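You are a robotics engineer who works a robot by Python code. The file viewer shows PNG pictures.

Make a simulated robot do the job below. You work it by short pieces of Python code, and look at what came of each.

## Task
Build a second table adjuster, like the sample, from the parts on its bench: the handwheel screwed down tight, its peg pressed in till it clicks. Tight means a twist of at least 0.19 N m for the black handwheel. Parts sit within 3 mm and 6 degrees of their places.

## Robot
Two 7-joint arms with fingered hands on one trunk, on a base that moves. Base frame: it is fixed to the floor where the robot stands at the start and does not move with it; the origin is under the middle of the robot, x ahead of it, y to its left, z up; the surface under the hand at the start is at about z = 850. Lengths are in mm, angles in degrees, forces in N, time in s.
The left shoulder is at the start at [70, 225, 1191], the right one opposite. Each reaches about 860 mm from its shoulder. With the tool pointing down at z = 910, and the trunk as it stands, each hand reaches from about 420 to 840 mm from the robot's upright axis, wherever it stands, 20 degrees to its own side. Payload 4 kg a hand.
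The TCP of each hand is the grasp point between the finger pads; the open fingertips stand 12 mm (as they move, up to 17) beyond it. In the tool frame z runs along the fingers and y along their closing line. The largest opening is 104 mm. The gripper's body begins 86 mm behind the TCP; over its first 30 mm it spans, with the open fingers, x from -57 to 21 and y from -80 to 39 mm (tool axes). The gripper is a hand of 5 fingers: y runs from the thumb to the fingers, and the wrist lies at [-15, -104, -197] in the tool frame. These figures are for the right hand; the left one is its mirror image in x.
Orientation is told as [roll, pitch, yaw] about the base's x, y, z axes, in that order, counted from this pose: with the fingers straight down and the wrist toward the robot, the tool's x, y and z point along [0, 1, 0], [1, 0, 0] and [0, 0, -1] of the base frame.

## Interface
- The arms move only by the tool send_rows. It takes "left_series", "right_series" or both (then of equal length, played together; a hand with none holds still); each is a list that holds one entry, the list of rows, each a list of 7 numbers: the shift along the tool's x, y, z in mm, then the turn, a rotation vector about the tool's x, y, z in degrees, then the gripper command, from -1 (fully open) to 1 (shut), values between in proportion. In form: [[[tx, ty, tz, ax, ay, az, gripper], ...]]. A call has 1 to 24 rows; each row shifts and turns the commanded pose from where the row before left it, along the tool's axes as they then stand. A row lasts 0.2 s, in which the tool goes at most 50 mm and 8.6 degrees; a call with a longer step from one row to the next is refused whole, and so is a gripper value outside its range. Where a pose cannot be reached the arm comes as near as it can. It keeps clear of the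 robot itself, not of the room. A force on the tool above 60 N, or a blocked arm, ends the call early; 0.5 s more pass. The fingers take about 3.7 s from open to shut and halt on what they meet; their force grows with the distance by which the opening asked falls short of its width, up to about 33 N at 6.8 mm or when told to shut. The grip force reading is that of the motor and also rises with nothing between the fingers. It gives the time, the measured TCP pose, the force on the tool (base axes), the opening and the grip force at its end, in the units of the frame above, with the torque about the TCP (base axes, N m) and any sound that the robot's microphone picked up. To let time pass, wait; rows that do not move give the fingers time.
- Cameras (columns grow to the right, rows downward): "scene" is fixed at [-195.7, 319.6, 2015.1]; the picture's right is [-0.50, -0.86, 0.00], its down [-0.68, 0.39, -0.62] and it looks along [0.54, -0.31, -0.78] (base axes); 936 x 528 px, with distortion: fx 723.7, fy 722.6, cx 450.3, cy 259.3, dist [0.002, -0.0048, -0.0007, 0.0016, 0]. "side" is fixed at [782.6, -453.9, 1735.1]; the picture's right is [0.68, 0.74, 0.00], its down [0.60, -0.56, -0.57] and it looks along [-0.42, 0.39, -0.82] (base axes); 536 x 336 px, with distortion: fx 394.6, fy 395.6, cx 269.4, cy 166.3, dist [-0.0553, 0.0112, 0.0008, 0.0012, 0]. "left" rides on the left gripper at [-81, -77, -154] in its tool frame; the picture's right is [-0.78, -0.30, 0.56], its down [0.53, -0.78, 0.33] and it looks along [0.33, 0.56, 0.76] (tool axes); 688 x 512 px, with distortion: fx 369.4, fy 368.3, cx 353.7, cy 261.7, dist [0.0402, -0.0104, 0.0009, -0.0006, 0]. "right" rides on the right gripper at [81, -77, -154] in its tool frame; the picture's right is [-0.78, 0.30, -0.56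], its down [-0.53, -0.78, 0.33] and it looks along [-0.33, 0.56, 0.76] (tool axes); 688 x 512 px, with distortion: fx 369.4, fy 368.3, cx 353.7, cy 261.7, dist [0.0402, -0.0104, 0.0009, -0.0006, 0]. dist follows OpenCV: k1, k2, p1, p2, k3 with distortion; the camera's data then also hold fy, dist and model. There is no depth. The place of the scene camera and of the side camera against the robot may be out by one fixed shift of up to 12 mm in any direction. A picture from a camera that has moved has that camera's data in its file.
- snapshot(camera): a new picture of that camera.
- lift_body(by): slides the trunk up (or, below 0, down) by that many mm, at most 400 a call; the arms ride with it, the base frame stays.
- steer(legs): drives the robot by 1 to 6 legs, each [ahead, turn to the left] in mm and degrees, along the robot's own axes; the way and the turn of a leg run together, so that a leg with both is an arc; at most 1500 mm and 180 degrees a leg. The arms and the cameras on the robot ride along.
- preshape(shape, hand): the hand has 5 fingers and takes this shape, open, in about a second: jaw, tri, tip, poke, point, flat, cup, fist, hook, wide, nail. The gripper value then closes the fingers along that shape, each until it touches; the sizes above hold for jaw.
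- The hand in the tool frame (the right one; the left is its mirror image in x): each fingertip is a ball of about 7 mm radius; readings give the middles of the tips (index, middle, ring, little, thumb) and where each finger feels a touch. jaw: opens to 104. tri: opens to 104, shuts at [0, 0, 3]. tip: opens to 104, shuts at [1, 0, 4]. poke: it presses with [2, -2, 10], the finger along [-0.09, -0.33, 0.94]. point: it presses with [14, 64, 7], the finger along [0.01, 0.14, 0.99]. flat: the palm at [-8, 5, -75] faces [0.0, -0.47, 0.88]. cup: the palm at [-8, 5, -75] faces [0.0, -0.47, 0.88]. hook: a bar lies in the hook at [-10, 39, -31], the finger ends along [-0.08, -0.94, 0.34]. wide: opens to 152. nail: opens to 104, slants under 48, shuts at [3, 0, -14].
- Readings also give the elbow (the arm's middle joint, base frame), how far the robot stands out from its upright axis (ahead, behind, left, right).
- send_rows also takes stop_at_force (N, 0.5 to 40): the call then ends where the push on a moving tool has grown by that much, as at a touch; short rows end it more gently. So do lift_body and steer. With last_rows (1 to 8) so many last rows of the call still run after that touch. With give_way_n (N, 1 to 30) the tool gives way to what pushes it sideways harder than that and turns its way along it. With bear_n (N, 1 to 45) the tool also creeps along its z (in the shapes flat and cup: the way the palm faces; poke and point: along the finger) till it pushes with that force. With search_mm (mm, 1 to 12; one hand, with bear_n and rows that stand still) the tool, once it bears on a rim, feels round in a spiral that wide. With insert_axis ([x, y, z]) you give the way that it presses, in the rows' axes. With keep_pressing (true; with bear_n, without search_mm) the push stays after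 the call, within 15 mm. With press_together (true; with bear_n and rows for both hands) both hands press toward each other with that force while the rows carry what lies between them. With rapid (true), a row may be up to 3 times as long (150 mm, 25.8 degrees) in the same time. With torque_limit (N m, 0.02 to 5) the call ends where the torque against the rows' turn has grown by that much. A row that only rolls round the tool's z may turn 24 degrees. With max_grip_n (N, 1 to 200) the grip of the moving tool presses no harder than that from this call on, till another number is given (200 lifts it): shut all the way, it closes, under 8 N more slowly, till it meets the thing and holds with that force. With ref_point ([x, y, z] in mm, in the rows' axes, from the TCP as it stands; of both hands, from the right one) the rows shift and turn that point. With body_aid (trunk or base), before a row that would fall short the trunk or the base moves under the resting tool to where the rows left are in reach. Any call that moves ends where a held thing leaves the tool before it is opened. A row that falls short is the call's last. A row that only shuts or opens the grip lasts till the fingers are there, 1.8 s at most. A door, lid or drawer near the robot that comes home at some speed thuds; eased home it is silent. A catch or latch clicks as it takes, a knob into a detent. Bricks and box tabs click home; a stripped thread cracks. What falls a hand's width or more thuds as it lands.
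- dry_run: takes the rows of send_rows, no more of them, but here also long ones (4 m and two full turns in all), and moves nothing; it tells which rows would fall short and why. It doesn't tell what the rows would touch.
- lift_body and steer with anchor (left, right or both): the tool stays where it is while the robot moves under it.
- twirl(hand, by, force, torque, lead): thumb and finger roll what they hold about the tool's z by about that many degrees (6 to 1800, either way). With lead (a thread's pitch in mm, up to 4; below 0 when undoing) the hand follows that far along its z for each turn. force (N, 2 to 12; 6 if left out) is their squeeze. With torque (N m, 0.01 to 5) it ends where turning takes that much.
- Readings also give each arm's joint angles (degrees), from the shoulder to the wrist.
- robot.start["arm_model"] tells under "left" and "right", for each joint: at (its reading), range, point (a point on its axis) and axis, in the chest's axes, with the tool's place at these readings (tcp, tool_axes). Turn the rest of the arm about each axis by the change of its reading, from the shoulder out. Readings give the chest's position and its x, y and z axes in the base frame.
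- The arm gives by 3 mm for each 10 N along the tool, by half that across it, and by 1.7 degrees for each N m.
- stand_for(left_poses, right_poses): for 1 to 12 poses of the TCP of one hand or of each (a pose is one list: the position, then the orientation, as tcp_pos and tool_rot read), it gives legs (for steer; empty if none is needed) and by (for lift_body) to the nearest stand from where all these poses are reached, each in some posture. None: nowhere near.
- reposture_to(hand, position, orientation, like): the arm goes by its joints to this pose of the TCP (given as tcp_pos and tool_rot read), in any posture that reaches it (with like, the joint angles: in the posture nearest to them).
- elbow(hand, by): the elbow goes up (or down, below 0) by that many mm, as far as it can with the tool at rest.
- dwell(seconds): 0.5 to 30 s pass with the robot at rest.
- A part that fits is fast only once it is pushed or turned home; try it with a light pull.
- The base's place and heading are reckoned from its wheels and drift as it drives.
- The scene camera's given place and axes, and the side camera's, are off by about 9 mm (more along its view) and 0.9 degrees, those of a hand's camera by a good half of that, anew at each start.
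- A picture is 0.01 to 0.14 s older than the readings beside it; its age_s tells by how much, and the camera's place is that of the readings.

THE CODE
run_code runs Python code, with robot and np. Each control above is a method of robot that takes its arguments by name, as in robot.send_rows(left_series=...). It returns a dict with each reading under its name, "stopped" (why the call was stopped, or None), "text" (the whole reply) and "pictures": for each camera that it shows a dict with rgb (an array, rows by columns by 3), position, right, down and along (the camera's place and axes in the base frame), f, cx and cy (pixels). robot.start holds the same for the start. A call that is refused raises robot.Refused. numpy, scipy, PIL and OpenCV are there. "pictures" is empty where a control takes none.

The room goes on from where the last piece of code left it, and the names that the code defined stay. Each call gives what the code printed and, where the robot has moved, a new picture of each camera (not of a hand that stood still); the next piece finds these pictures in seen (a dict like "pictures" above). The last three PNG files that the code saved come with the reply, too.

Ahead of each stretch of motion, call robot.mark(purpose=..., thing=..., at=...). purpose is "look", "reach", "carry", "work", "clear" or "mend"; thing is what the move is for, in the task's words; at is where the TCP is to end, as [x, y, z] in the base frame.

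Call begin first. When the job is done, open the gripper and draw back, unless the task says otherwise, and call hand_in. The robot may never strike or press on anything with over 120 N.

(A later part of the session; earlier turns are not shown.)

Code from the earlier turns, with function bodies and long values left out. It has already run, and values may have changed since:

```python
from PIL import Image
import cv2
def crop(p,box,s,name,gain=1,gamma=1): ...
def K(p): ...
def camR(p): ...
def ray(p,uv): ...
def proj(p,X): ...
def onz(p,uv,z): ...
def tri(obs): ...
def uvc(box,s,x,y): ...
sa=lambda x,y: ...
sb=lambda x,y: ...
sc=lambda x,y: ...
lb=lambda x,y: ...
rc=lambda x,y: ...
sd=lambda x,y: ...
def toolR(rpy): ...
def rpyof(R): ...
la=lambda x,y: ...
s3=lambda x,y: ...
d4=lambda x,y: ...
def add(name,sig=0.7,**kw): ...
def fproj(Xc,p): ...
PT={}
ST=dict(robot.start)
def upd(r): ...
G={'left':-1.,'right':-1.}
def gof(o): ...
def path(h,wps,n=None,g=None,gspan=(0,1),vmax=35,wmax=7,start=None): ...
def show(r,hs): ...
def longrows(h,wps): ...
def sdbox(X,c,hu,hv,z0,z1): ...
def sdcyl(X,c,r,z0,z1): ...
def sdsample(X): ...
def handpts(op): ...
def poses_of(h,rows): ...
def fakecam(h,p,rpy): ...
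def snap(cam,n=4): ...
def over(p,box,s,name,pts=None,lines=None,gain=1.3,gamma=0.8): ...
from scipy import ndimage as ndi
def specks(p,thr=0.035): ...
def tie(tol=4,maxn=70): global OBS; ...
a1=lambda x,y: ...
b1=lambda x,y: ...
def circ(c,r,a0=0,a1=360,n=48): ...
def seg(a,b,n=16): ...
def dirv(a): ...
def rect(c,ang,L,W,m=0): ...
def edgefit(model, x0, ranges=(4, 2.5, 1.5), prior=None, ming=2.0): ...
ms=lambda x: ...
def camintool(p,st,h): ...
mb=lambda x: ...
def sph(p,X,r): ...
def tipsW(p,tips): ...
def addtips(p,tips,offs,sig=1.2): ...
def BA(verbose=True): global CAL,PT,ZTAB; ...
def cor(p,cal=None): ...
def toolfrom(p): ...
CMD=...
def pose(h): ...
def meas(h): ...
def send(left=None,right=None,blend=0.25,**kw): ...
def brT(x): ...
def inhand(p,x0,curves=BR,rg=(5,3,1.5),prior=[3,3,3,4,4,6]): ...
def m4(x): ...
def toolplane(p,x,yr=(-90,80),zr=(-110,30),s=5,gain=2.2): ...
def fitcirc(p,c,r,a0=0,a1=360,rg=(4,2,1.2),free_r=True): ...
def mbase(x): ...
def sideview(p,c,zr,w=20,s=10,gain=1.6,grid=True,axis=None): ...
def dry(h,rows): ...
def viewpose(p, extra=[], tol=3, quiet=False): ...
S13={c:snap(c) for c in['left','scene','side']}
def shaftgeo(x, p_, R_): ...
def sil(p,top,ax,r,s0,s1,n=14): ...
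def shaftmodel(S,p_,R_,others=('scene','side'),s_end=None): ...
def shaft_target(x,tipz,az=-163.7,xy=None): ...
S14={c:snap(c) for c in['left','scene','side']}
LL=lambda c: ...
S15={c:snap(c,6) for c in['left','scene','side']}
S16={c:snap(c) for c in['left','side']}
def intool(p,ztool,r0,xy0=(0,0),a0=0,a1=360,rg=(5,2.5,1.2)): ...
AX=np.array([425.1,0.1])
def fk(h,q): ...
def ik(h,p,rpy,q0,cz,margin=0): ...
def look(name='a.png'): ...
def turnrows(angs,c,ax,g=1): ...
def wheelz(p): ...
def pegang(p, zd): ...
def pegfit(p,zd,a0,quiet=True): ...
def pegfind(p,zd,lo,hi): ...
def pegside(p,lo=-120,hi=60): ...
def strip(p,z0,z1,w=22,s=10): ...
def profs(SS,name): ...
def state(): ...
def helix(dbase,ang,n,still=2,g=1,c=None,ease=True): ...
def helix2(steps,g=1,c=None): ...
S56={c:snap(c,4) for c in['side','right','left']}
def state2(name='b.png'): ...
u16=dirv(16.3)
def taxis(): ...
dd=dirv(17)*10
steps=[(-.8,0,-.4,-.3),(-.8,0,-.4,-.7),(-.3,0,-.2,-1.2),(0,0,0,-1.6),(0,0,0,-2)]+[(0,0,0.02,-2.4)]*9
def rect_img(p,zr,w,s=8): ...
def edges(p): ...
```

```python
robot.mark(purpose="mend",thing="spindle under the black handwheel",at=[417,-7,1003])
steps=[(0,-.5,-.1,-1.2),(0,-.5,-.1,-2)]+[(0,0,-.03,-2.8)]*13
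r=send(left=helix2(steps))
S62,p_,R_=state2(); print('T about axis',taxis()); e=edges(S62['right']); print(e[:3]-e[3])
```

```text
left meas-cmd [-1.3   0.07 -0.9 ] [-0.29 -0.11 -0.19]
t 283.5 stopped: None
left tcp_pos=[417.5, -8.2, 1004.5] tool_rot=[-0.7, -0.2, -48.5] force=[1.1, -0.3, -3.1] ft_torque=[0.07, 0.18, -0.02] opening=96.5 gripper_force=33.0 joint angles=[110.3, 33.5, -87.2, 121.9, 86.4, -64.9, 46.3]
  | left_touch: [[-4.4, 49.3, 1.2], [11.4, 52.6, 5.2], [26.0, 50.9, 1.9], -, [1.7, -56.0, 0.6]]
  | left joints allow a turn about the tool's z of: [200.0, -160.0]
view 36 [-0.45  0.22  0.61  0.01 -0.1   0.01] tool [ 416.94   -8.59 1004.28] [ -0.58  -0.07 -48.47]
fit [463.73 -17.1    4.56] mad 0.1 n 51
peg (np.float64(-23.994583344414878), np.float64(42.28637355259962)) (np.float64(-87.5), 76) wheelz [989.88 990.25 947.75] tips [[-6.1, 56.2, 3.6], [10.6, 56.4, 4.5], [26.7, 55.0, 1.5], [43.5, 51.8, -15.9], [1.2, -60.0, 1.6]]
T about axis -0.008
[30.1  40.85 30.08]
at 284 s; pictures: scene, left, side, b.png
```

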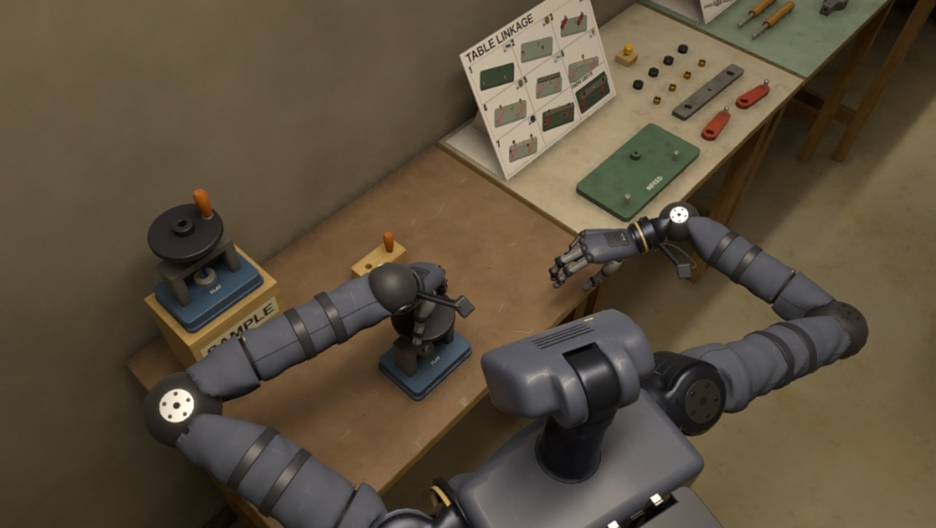

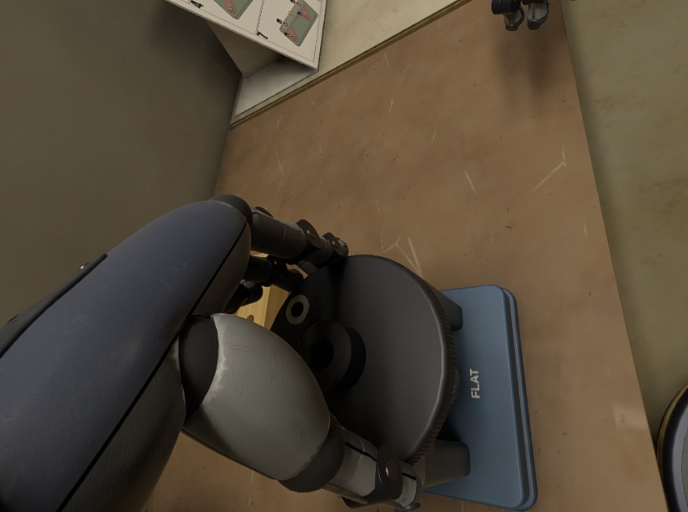

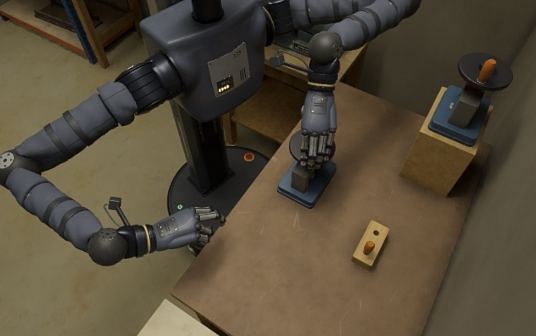

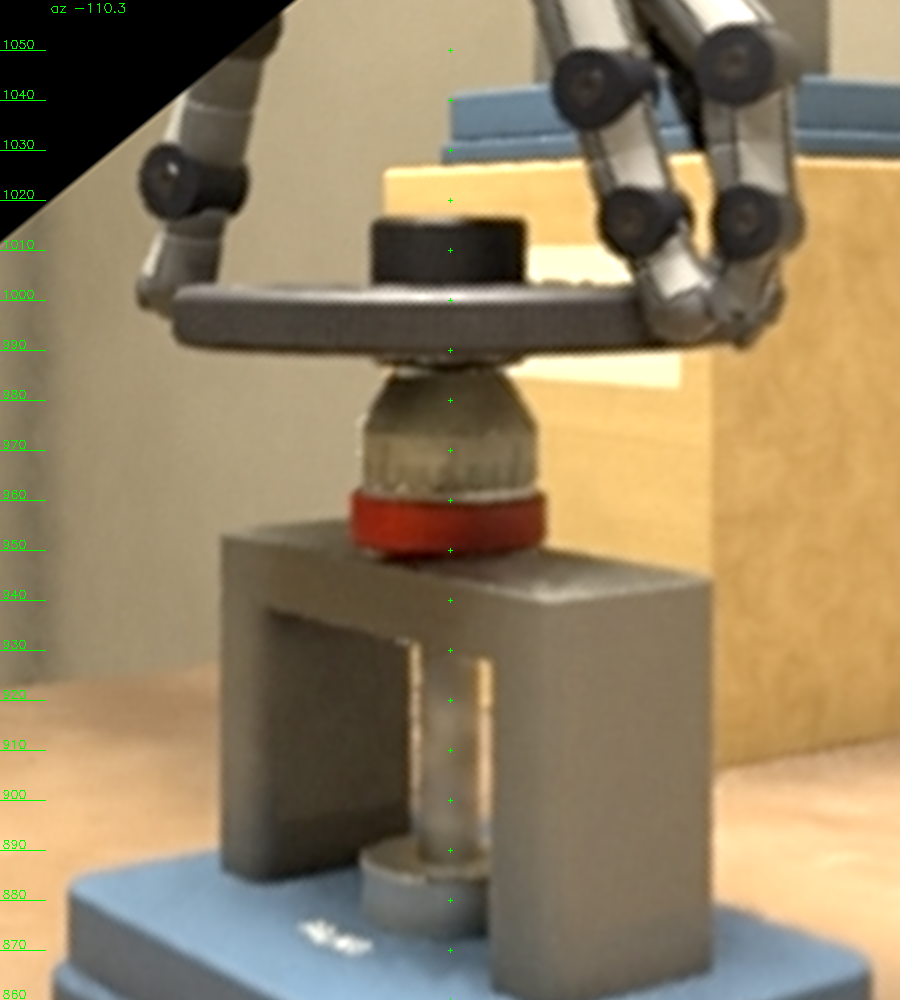

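```python
robot.mark(purpose="work",thing="black handwheel",at=[414,-2,1000])
dd=-dirv(14)
steps=[(*(k*dd),z,a) for k,z,a in((0,-3,2),(0,-4,6),(.5,-3,8.3),(1.5,-1,8.3),(2.5,0,8),(2.5,0,6),(1.8,0,3.5),(0,0,0),(0,0,0))]
c_rim=R_.T@(np.r_[AX,p_[2]]-p_)
r=send(left=helix2(steps),max_grip_n=28)
S63,p_,R_=state2(); print('T about axis',taxis(),c_rim)
Image.fromarray(np.hstack([sideview(S['right'],PT['sh2'],(860,1110),40,4,gain=2) for S in (S14,S15,S16) if 'right' in S])).save('c.png')
```

```text
left meas-cmd [3.55 1.49 1.44] [-0.5   0.14 -0.04]
t 285.5 stopped: None
left tcp_pos=[415.3, -10.3, 1006.6] tool_rot=[-1.0, 0.0, -37.4] force=[10.0, 1.5, -4.8] ft_torque=[0.04, 0.13, -0.15] opening=97.5 gripper_force=28.5 joint angles=[113.9, 30.9, -89.0, 123.6, 82.8, -69.1, 61.7]
  | left_mean force: [10.71, 1.75, -4.48]
  | left_touch: [[-4.4, 51.8, 0.6], [12.3, 54.0, 4.9], [26.8, 52.6, 1.3], -, [3.3, -54.3, 2.6]]
  | right_mean force: [0.24, 0.41, 0.04]
  | left joints allow a turn about the tool's z of: [210.0, -150.0]
view 29 [ 0.27  0.11  0.65  0.01 -0.03  0.01] tool [ 415.6   -10.37 1005.1 ] [ -0.77   0.19 -37.43]
fit [465.84  -9.53   4.59] mad 0.09 n 51
peg (np.float64(-13.294649205705491), np.float64(41.85775891652579)) (np.float64(-113.5), 68) wheelz [988.   988.75 946.25] tips [[-4.9, 56.3, 3.2], [12.3, 59.0, 4.8], [27.9, 57.1, 0.6], [43.5, 51.8, -15.9], [3.3, -58.9, 1.3]]
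T about axis -0.055 [11.87 -1.1  -0.12]
Traceback (most recent call last):
  File "code105", line 7, in <module>
    Image.fromarray(np.hstack([sideview(S['right'],PT['sh2'],(860,1110),40,4,gain=2) for S in (S14,S15,S16) if 'right' in S])).save('c.png')
                    ~~~~~~~~~^^^^^^^^^^^^^^^^^^^^^^^^^^^^^^^^^^^^^^^^^^^^^^^^^^^^^^^^^^^^^^^^^^^^^^^^^^^^^^^^^^^^^^^^^^^^^^^^
ValueError: need at least one array to concatenate
at 286 s; pictures: scene, left, side, b.png
```

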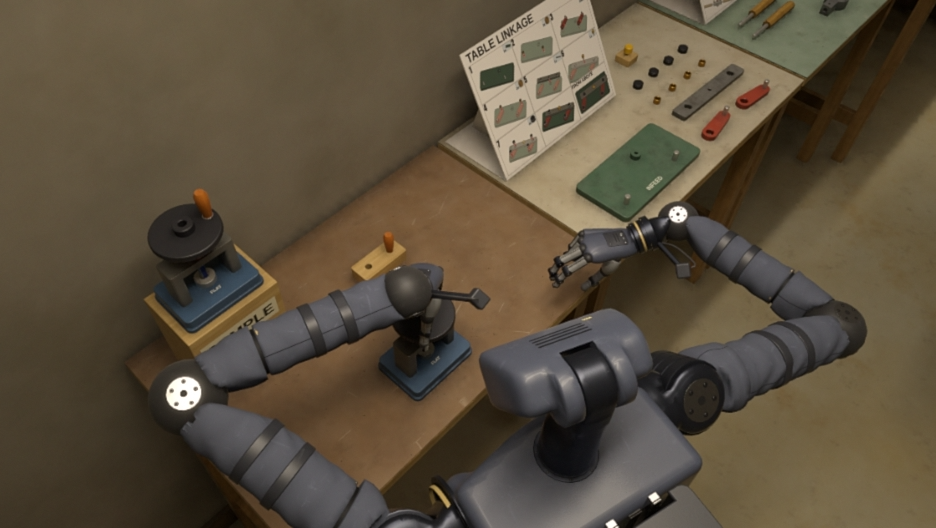

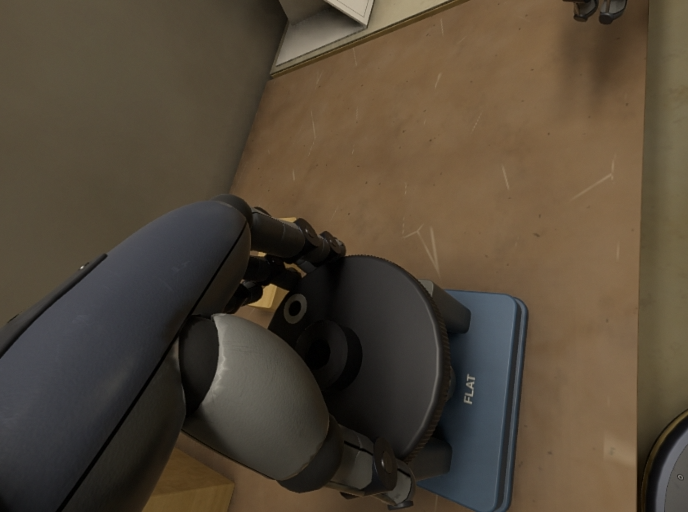

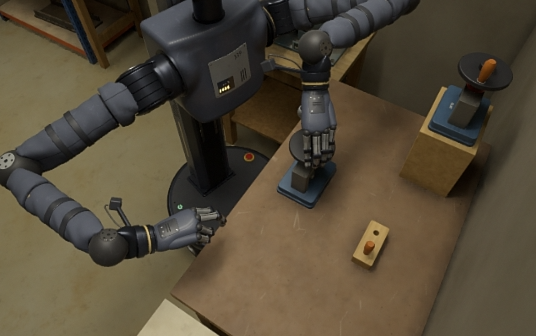

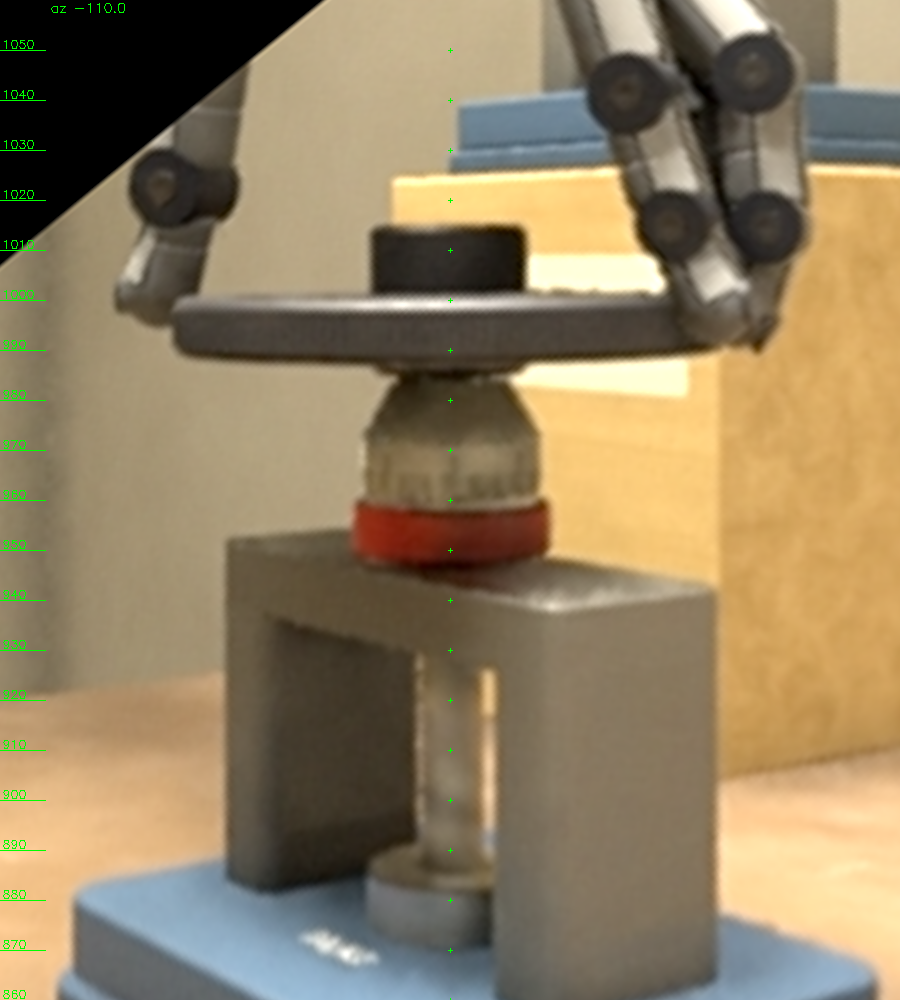

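```python
robot.mark(purpose="work",thing="black handwheel",at=[412,0,1001])
steps=[(0,0,z,a) for z,a in((-3,1),(-4,4),(-3,7.5),(-1.5,8.3),(0,8.3),(0,8.3),(0,7.5),(0,5),(0,2.5),(0,0),(0,0))]
rows=helix2(steps,c=[12.5,-1,0]); print(np.array(rows).sum(0))
r=send(left=rows,max_grip_n=28)
S64,p_,R_=state2(); print('T about axis',taxis())
print([(k,list(globals()[k].keys())) for k in ['S11','S12','S13','S14','S15','S16','S17']])
```

```text
[ -0.06 -11.42  11.54   0.7    0.18  52.4   11.  ]
left meas-cmd [ 1.9  -0.46  9.32] [ 0.44 -0.02  0.47]
t 287.9 stopped: None
left tcp_pos=[408.9, -2.4, 1003.3] tool_rot=[0.0, 0.1, -89.3] force=[7.3, 3.6, 15.4] ft_torque=[0.13, 0.0, 0.1] opening=97.5 gripper_force=27.5 joint angles=[100.4, 34.6, -79.6, 111.8, 110.6, -65.4, -10.5]
  | left_mean force: [7.69, 3.89, 15.27]
  | left_touch: [[-3.8, 49.9, -0.2], [13.9, 53.2, 4.3], [27.5, 51.7, 0.9], -, [5.0, -55.6, 0.8]]
  | right_mean force: [0.11, -0.26, -0.01]
  | left joints allow a turn about the tool's z of: [160.0, -200.0]
view 12 [ 0.15  0.36 -0.26 -0.04 -0.03  0.03] tool [ 408.64   -0.74 1003.54] [  0.22   0.27 -89.19]
fit [441.28 -38.25   4.61] mad 0.08 n 51
peg (np.float64(-67.1294015967128), np.float64(41.61848740138546)) (np.float64(-130.0), 78) wheelz [989.62 990.38 947.75] tips [[-5.4, 55.5, 3.6], [12.1, 57.1, 3.6], [27.9, 57.1, 0.6], [43.5, 51.8, -15.9], [5.8, -59.5, 0.7]]
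T about axis 0.042
[('S11', ['left', 'scene', 'side']), ('S12', ['left']), ('S13', ['left', 'scene', 'side']), ('S14', ['left', 'scene', 'side']), ('S15', ['left', 'scene', 'side']), ('S16', ['left', 'side']), ('S17', ['left', 'scene', 'side'])]
at 288 s; pictures: scene, left, side, b.png
```

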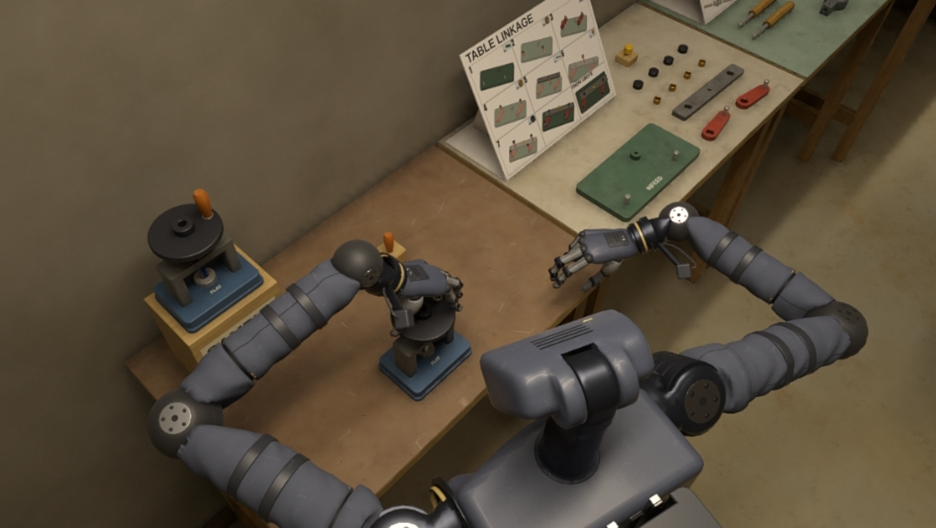

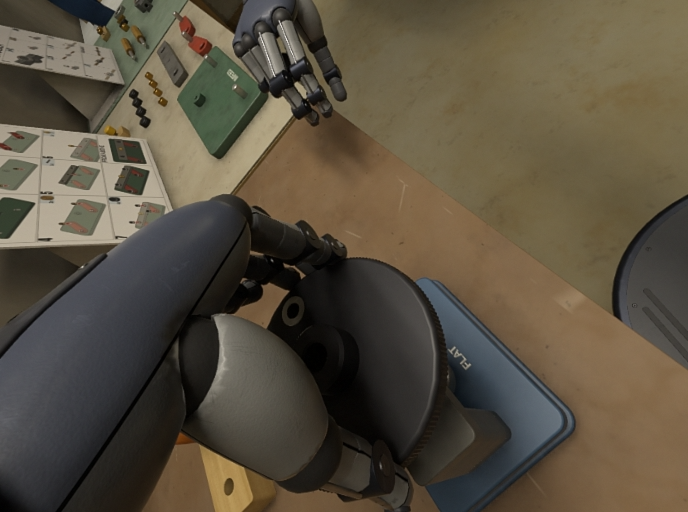

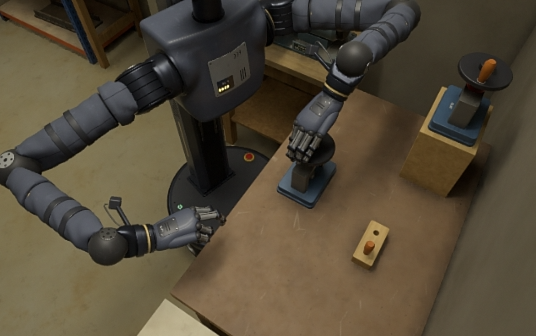

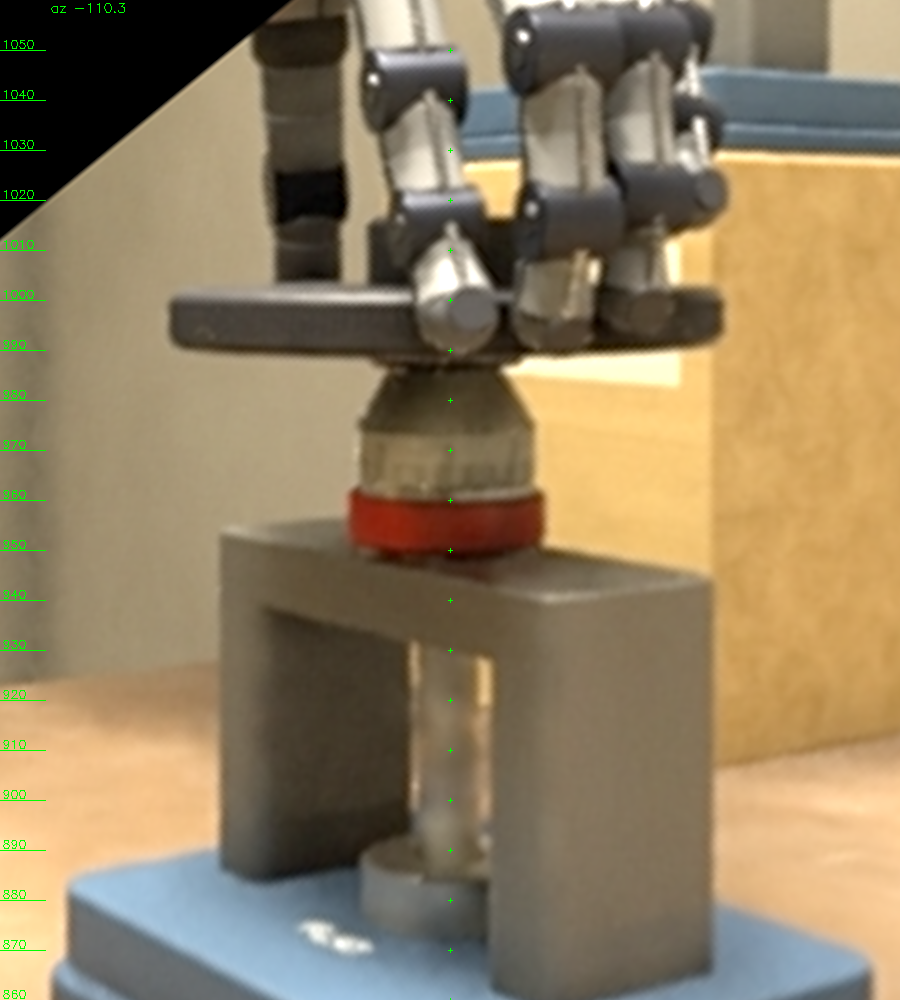

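```python
robot.mark(purpose="work",thing="black handwheel",at=[410,7,1003])
steps=[(-k,0,0,a) for k,a in((1.2,3),(.8,6),(0,8),(0,8),(0,5))]
r=send(left=helix2(steps,c=[14.5,-1,0]),torque_limit=0.26)
S65,p_,R_=state2(); print('T about axis',taxis())
Image.fromarray(np.hstack([sideview(S['side'],c,(860,1110),40,4,gain=2) for S,c in ((S13,PT['shaft']),(S14,PT['sh2']))]+[sideview(S['scene'],c,(860,1110),40,4,gain=2.5) for S,c in ((S13,PT['shaft']),(S14,PT['sh2']))])).save('c.png')
```

```text
left meas-cmd [-2.95  2.8   1.32] [-0.32  0.39  0.5 ]
t 289.4 stopped: None
left tcp_pos=[405.3, 7.8, 1004.6] tool_rot=[-0.2, 0.4, -118.8] force=[-1.1, 6.2, 15.2] ft_torque=[0.35, -0.14, 0.33] opening=95.7 gripper_force=28.1 joint angles=[95.2, 29.0, -74.8, 100.9, 123.6, -80.0, -43.6]
  | left_touch: [[-3.5, 44.3, -0.1], [12.7, 49.6, 4.2], [27.4, 51.0, 1.3], -, [-1.7, -54.1, 1.2]]
  | left joints allow a turn about the tool's z of: [130.0, -230.0]
view 5 [ 0.44  0.44  0.01 -0.02  0.07 -0.  ] tool [ 404.28    7.86 1003.43] [  -0.02    0.48 -118.76]
fit [430.81 -40.9    3.57] mad 0.21 n 38
peg (np.float64(-82.06713940865097), np.float64(41.397214750715165)) (np.float64(-79.75), 67) wheelz [989.5 990.  942. ] tips [[-6.0, 49.9, 5.3], [12.2, 54.8, 3.9], [27.7, 55.5, 0.7], [43.5, 51.8, -15.9], [-2.9, -57.7, 1.4]]
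T about axis 0.209
at 289 s; pictures: scene, left, side, b.png, c.png
```

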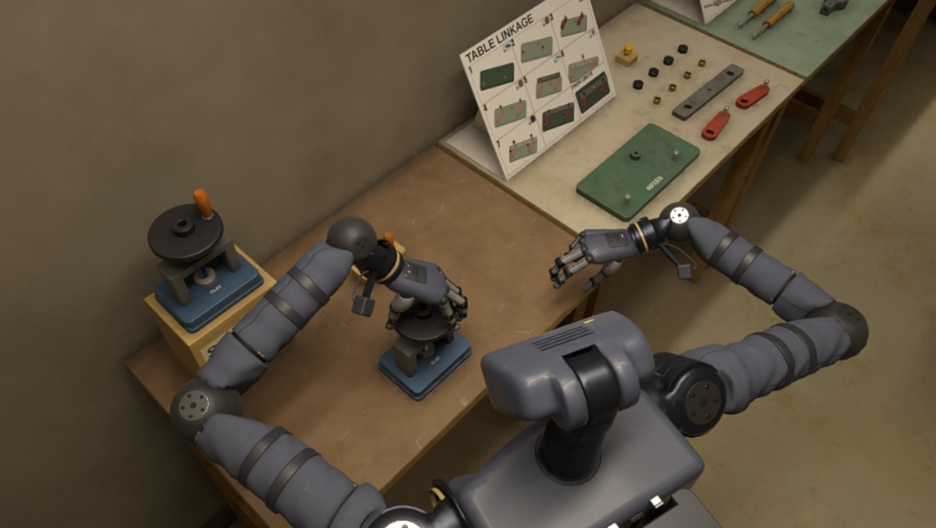

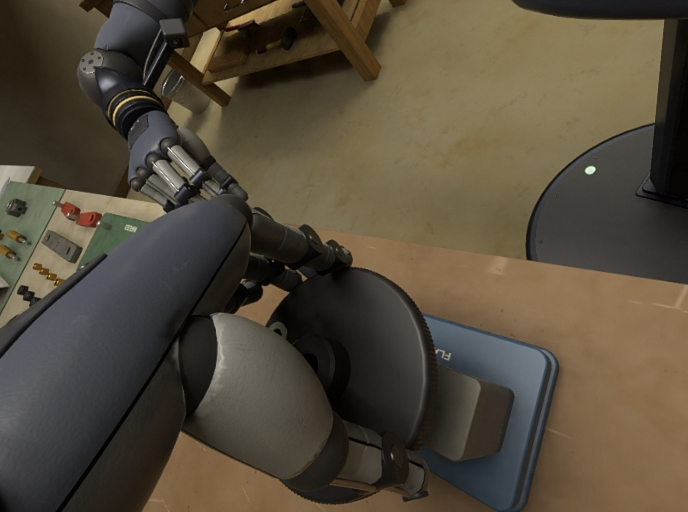

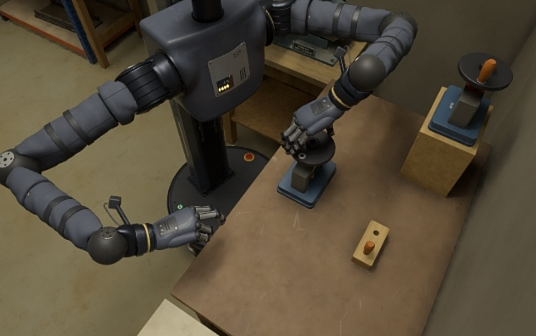

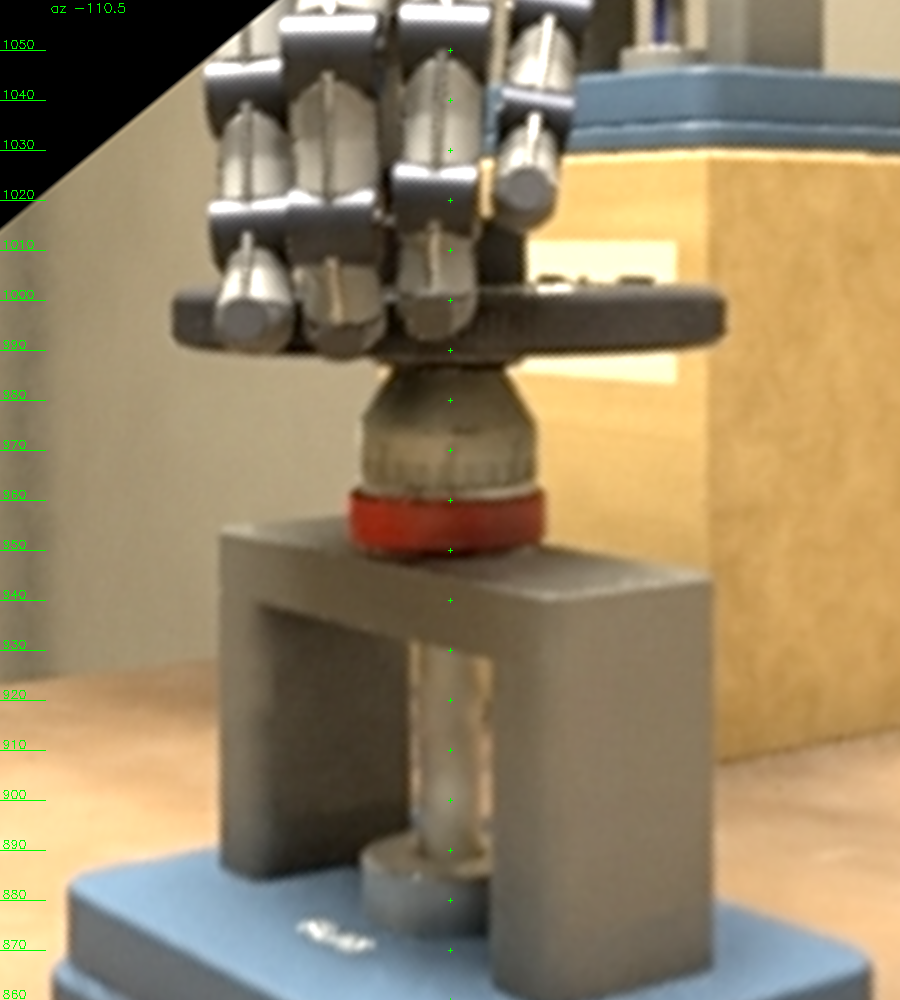

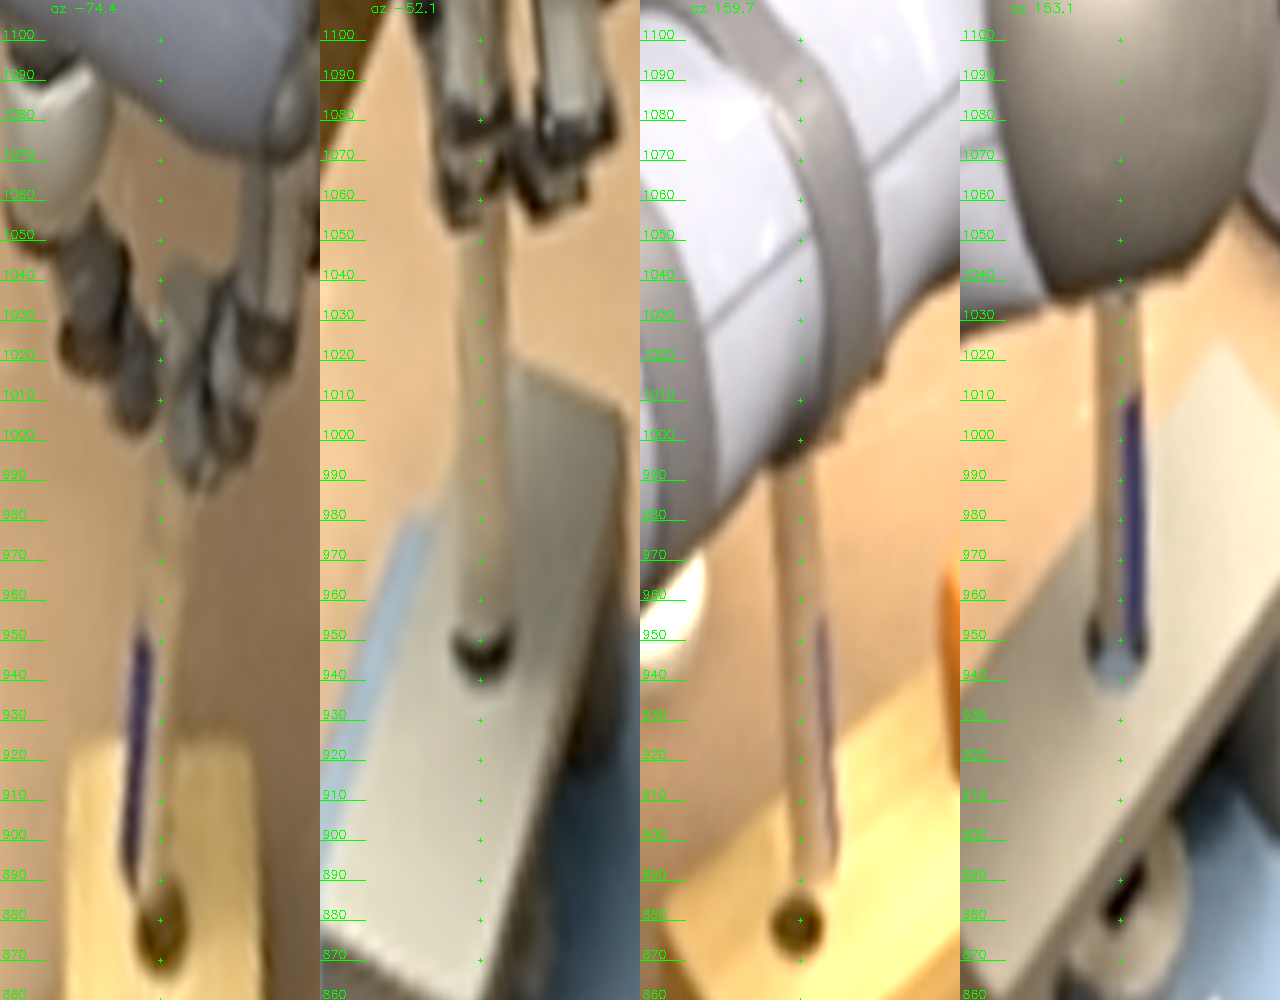

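```python
def thumbpose(az,rr,z,pitch,opening,yaw=None):
    yaw=((az+180+180)%360-180) if yaw is None else yaw
    R=toolR([0,pitch,yaw]); ball=np.r_[AX,z]+rr*dirv(az)
    zt=np.interp(opening,[0,60,104,120,150],[3,3,2,-2,-13])
    return [*(ball-R@np.array([0,-(opening/2+8),zt])),0,pitch,yaw]
gw=lambda o:1-2*o/152
# the commanded pose lies ~8 mm deeper and ~4 mm further in -y than the hand stands
CMD['left']=(p_+np.array([0.5,-4,-8]),rpyof(R_))
WL=[[*(p_+np.array([3,0,3])),0,0,-118],thumbpose(87,72,1002,-18,120,-111),thumbpose(92,74,990,-48,80,-98),thumbpose(95,72,976,-75,36,-85)]
print(np.array(WL))
rl=path('left',WL,n=20)
P=poses_of('left',rl)
for row,(pp,RR) in zip(rl,P):
    pit=rpyof(RR)[1]; o=np.interp(-pit,[0,15,48,73],[124,122,80,36]); row[6]=float(gw(o))
    th=pp+RR@np.array([0,-(o/2+8),1]); fi=pp+RR@np.array([11,(o/2+7),3])
    print(round(pit),round(o),'thumb r,z',np.linalg.norm(th[:2]-AX).round(0),th[2].round(0),'finger',np.linalg.norm(fi[:2]-AX).round(0),fi[2].round(0),'wrist',(pp+RR@np.array([15,-104,-197])).round(0))
dry('left',rl)
pr_,Rr_=viewpose(S56['right']); print(CMD['right'],ST['right_tcp_pos'])
WR=[[410,-190,985,0,-52,84],thumbpose(-85,72,976,-75,36,95)]
rr_=path('right',WR,n=20,g=gof(36))
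for pp,RR in poses_of('right',rr_)[::3]: print(pp.round(0),(pp+RR@np.array([-15,-104,-197])).round(0),(pp+RR@np.array([81,-77,-154])).round(0))
dry('right',rr_)
for h,W in(('left',WL),('right',WR)):
    q=np.array(ST[h+'_joint angles'],float)
    for w in W:
        q,err=ik(h,w[:3],w[3:],q,1079); print(h,q.round(0),round(err,1),'elbow',(fk(h,q)[2][3]+[0,0,1079]).round(0))
```

```text
[[ 407.28    7.86 1006.43    0.      0.   -118.  ]
 [ 405.47   11.05 1021.11    0.    -18.   -111.  ]
 [ 418.31   44.12 1027.37    0.    -48.    -98.  ]
 [ 419.16   68.01 1001.89    0.    -75.    -85.  ]]
Traceback (most recent call last):
  File "code108", line 13, in <module>
    for row,(pp,RR) in zip(rl,P):
            ^^^^^^^
ValueError: too many values to unpack (expected 2)
at 289 s; pictures: none, as the robot has not moved
```

```python
P=[x[:2] for x in poses_of('left',rl)][-len(rl):]
for row,(pp,RR) in zip(rl,P):
    pit=rpyof(RR)[1]; o=np.interp(-pit,[0,15,48,73],[124,122,80,36]); row[6]=float(gw(o))
    th=pp+RR@np.array([0,-(o/2+8),1]); fi=pp+RR@np.array([11,(o/2+7),3])
    print(round(pit),round(o),'thumb r,z',np.linalg.norm(th[:2]-AX).round(0),th[2].round(0),'finger',np.linalg.norm(fi[:2]-AX).round(0),fi[2].round(0),'wrist',(pp+RR@np.array([15,-104,-197])).round(0))
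dry('left',rl)
pr_,Rr_=viewpose(S56['right']); print(CMD['right'],ST['right_tcp_pos'])
WR=[[410,-190,985,0,-52,84],thumbpose(-85,72,976,-75,36,95)]
rr_=path('right',WR,n=20,g=gof(36))
for pp,RR in [x[:2] for x in poses_of('right',rr_)][::3]: print(pp.round(0),(pp+RR@np.array([-15,-104,-197])).round(0),(pp+RR@np.array([81,-77,-154])).round(0))
dry('right',rr_)
for h,W in(('left',WL),('right',WR)):
    q=np.array(ST[h+'_joint angles'],float)
    for w in W:
        q,err=ik(h,w[:3],w[3:],q,1079); print(h,q.round(0),round(err,1),'elbow',(fk(h,q)[2][3]+[0,0,1079]).round(0))
```

```text
0 124 thumb r,z 71.0 1005.0 finger 71.0 1003.0 wrist [ 469.   92. 1203.]
-1 124 thumb r,z 72.0 1008.0 finger 70.0 1009.0 wrist [ 470.   98. 1205.]
-4 123 thumb r,z 73.0 1008.0 finger 69.0 1016.0 wrist [ 471.  108. 1204.]
-8 123 thumb r,z 73.0 1007.0 finger 68.0 1023.0 wrist [ 474.  122. 1198.]
-13 122 thumb r,z 72.0 1003.0 finger 66.0 1031.0 wrist [ 476.  138. 1188.]
-18 119 thumb r,z 70.0 1000.0 finger 62.0 1038.0 wrist [ 477.  154. 1177.]
-22 113 thumb r,z 69.0 997.0 finger 55.0 1044.0 wrist [ 477.  170. 1165.]
-27 107 thumb r,z 69.0 995.0 finger 45.0 1049.0 wrist [ 476.  187. 1152.]
-32 100 thumb r,z 71.0 994.0 finger 32.0 1053.0 wrist [ 476.  205. 1137.]
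-37 94 thumb r,z 73.0 992.0 finger 19.0 1056.0 wrist [ 474.  223. 1122.]
-42 88 thumb r,z 74.0 992.0 finger 7.0 1059.0 wrist [ 471.  239. 1105.]
-47 82 thumb r,z 75.0 991.0 finger 6.0 1060.0 wrist [ 465.  253. 1087.]
-51 74 thumb r,z 75.0 991.0 finger 16.0 1059.0 wrist [ 458.  263. 1069.]
-56 66 thumb r,z 74.0 990.0 finger 26.0 1056.0 wrist [ 451.  271. 1050.]
-60 59 thumb r,z 73.0 988.0 finger 34.0 1051.0 wrist [ 443.  277. 1030.]
-64 52 thumb r,z 73.0 986.0 finger 42.0 1045.0 wrist [ 436.  281. 1011.]
-67 46 thumb r,z 73.0 984.0 finger 48.0 1039.0 wrist [429. 284. 993.]
-70 41 thumb r,z 73.0 982.0 finger 53.0 1033.0 wrist [424. 285. 977.]
-73 36 thumb r,z 73.0 980.0 finger 57.0 1028.0 wrist [419. 286. 963.]
-75 36 thumb r,z 74.0 977.0 finger 60.0 1025.0 wrist [415. 286. 952.]
every row is in reach
view 6 [-0.67 -0.45 -0.11  0.02 -0.03  0.02] tool [ 392.08 -301.42  920.83] [ -0.23 -31.97  72.24]
(array([ 392.54, -300.18,  921.65]), array([ -0.12, -32.09,  72.09])) [390.0, -299.3, 922.1]
[ 393. -295.  926.] [ 350. -485. 1035.] [ 272. -412. 1013.]
[ 397. -269.  946.] [ 361. -469. 1038.] [ 280. -399. 1021.]
[ 403. -233.  969.] [ 379. -444. 1038.] [ 294. -378. 1025.]
[ 410. -190.  985.] [ 402. -410. 1025.] [ 312. -350. 1019.]
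[ 417. -146.  994.] [ 425. -369. 1002.] [ 331. -315. 1004.]
[ 424. -105. 1000.] [ 447. -326.  978.] [ 349. -279.  987.]
[ 430.  -75. 1002.] [ 462. -291.  957.] [ 362. -250.  971.]
every row is in reach
left [ 95.  29. -75. 101. 124. -80. -43.] 0.0 elbow [ 365.  371. 1112.]
left [ 87.  38. -68. 104. 131. -69. -45.] 0.0 elbow [ 341.  414. 1071.]
left [ 62.  52. -54. 111. 146. -51. -62.] 0.0 elbow [265. 476. 988.]
left [ 22.  48. -27. 116. 159. -43. -88.] 0.0 elbow [172. 463. 873.]
right [ 13.  58.  -2. 114. 142. -64. -64.] 0.0 elbow [ 128. -505.  913.]
right [ 24.  31. -17. 106. 142. -63. -70.] 0.0 elbow [ 202. -392.  827.]
at 289 s; pictures: scene, side
```

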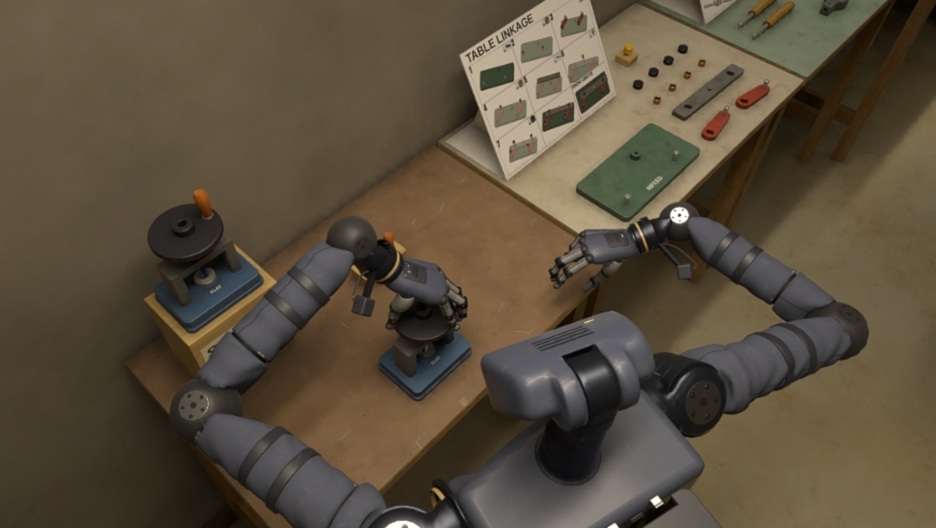

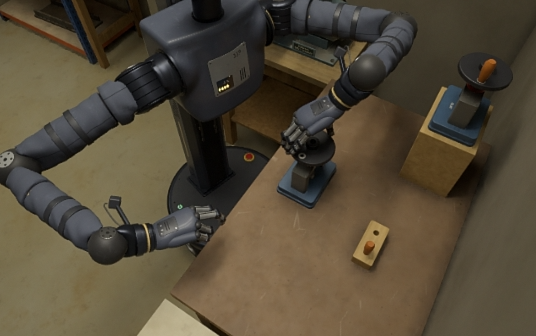

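```python
sc=snap('scene',2); q=cor(sc); v16=dirv(106.3)
for uv in [(590,289),(400,462),(124,362),(185,440)]:
    X=onz(q,uv,ZTAB); print(uv,X.round(0),round(X@u16),round(X@v16))
PIT=-70
WL=[[*(p_+np.array([3,0,3])),0,0,-118],thumbpose(87,72,1002,-18,120,-111),thumbpose(92,74,990,-45,80,-98),thumbpose(95,70,975,PIT,36,-85)]
rl=path('left',WL,n=20)
for row,(pp,RR,_) in zip(rl,poses_of('left',rl)): row[6]=float(gw(np.interp(-rpyof(RR)[1],[0,15,45,68],[124,122,80,36])))
WR=[[410,-190,985,0,-50,84],thumbpose(-85,70,975,PIT,36,95)]
rr_=path('right',WR,n=20,g=gof(36))
print(robot.dry_run(left_series=[rl],right_series=[rr_])['text'])
# all elbow places that the joint ranges allow at the end poses
for h,W in(('left',WL),('right',WR)):
    q0=np.array(ST[h+'_joint angles'],float)
    for w in W: q0,_=ik(h,w[:3],w[3:],q0,1079)
    for d in(-60,-30,0,30,60):
        q1,err=ik(h,w[:3],w[3:],q0+np.array([0,d,0,0,-d,0,0]),1079); pts=fk(h,q1)[2]+[0,0,1079]; el,wr=pts[3],pts[5]
        L=el+(wr-el)*np.linspace(0,1,30)[:,None]; du=np.maximum(0,300-L@u16); dv=np.maximum(0,L@v16-270); print(h,q1.round(0),round(err,1),el.round(0),wr.round(0),'clear',np.sqrt(du**2+dv**2+np.maximum(0,L[:,2]-848.5)**2).min().round(0))
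```

```text
(590, 289) [ 400. -364.  849.] 282 -461
(400, 462) [271. 135. 849.] 298 53
(124, 362) [701. 486. 849.] 809 269
(185, 440) [493. 436. 849.] 596 280
every row is in reach
left fingertips at the last pose, as now bent (base frame): [[416.0, 43.0, 1045.0], [434.0, 43.0, 1050.0], [450.0, 47.0, 1052.0], [464.0, 65.0, 1054.0], [415.0, 82.0, 944.0]]
right fingertips at the last pose, as now bent (base frame): [[420.0, -48.0, 1034.0], [437.0, -46.0, 1034.0], [460.0, -115.0, 1013.0], [472.0, -121.0, 1013.0], [431.0, -74.0, 964.0]]
left [ 30.  54. -37. 117. 164. -39. -91.] 0.0 [185. 486. 913.] [415. 285. 970.] clear 94.0
left [ 29.  54. -36. 117. 162. -40. -90.] 0.0 [185. 484. 908.] [415. 285. 970.] clear 92.0
left [ 27.  51. -31. 117. 157. -41. -85.] 0.0 [181. 475. 894.] [415. 285. 970.] clear 83.0
left [ 24.  49. -28. 117. 152. -42. -81.] 0.0 [179. 466. 881.] [415. 285. 970.] clear 75.0
left [ 23.  46. -25. 117. 148. -43. -78.] 0.0 [177. 458. 871.] [415. 285. 970.] clear 67.0
right [ 28.  37. -22. 107. 143. -60. -70.] 0.0 [ 211. -416.  849.] [ 465. -283.  970.] clear 85.0
right [ 27.  35. -20. 107. 141. -61. -68.] 0.0 [ 211. -407.  842.] [ 465. -283.  970.] clear 83.0
right [ 26.  33. -18. 107. 139. -62. -67.] 0.0 [ 210. -401.  837.] [ 465. -283.  970.] clear 81.0
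right [ 26.  32. -17. 107. 138. -63. -66.] 0.0 [ 210. -396.  834.] [ 465. -283.  970.] clear 79.0
right [ 26.  31. -16. 107. 137. -64. -65.] 0.0 [ 210. -393.  831.] [ 465. -283.  970.] clear 78.0
at 289 s; pictures: scene, side
```

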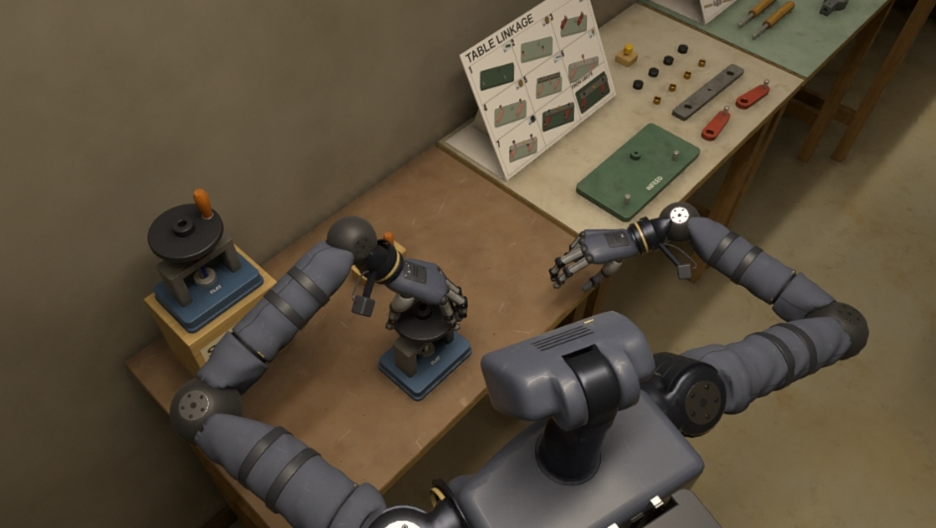

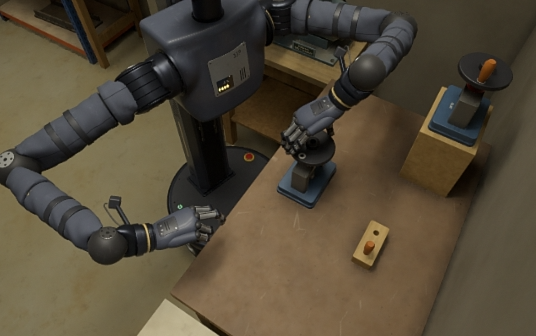

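```python
robot.mark(purpose="mend",thing="black handwheel, thumbs under its rim",at=[round(v) for v in WL[-1][:3]])
pre=helix2([(0,1.6,3.2,0),(0,1.6,3.2,0),(0,.8,1.6,0)],g=float(gw(124)))
G['left']=gw(124)
WL[0]=[*(p_+np.array([1,0,4])),0,-3,-117.5]
rl=path('left',WL,n=20,start=(p_,rpyof(R_)))
rl=pre+rl
for row,(pp,RR,_) in zip(rl,poses_of('left',rl)): row[6]=float(gw(np.interp(-rpyof(RR)[1],[0,13,45,67],[124,123,80,36])))
print(poses_of('left',rl)[-1][0],WL[-1])
rr_=path('right',WR,n=23,g=gof(36),gspan=(0.1,0.7))
r=send(left=rl,right=rr_,blend=0)
S66={c:snap(c,4) for c in['side','right','left','scene']}
pl,Rl=viewpose(S66['left']); pr_,Rr_=viewpose(S66['right'])
for h,p,R in(('left',pl,Rl),('right',pr_,Rr_)):
    T=p+np.array(ST[h+'_fingertips'])@R.T; print(h,'elbow',ST[h+'_elbow'],[(np.linalg.norm(t[:2]-AX).round(1),t[2].round(1)) for t in T],T[4])
```

```text
[ 420.03   63.78 1000.46] [np.float64(419.52843369298813), np.float64(63.783294297448904), np.float64(1000.4580685704107), 0, -70, -85]
left meas-cmd [ 0.97  1.32 -0.26] [-1.6 -0.5  0.4]
right meas-cmd [0.53 1.38 0.64] [-0.2  0.1 -0.1]
t 294.7 stopped: None
left tcp_pos=[421.0, 65.1, 1000.2] tool_rot=[-1.6, -70.5, -84.6] force=[0.4, 0.4, 0.0] ft_torque=[0.0, -0.04, -0.01] opening=54.0 gripper_force=0.1 joint angles=[22.2, 44.4, -23.1, 116.5, 146.4, -45.6, -75.1]
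right tcp_pos=[431.2, -62.2, 1001.1] tool_rot=[-0.2, -69.9, 94.9] force=[0.7, -0.3, 0.3] ft_torque=[-0.01, -0.03, 0.02] opening=36.8 gripper_force=0.0 joint angles=[27.3, 36.0, -21.2, 107.1, 141.9, -60.2, -69.3]
  | left joints allow a turn about the tool's z of: [150.0, -60.0]
  | right joints allow a turn about the tool's z of: [60.0, -140.0]
view 0 [0. 0. 0. 0. 0. 0.] tool [420.98  65.84 998.39] [ -1.56 -70.28 -84.41]
view 2 [ 0.07  0.59 -0.2  -0.05 -0.01 -0.03] tool [430.22 -65.28 998.69] [ -0.   -69.77  94.87]
left elbow [180.1, 450.2, 862.6] [(np.float64(44.2), np.float64(1045.9)), (np.float64(55.0), np.float64(1019.9)), (np.float64(61.8), np.float64(1028.6)), (np.float64(79.2), np.float64(1033.8)), (np.float64(72.6), np.float64(974.9))] [420.48  72.55 974.88]
right elbow [212.1, -413.7, 846.6] [(np.float64(53.8), np.float64(1020.5)), (np.float64(53.9), np.float64(1020.6)), (np.float64(122.4), np.float64(1011.8)), (np.float64(130.2), np.float64(1011.9)), (np.float64(71.9), np.float64(973.2))] [431.05 -71.53 973.2 ]
at 295 s; pictures: scene, right, left, side
```

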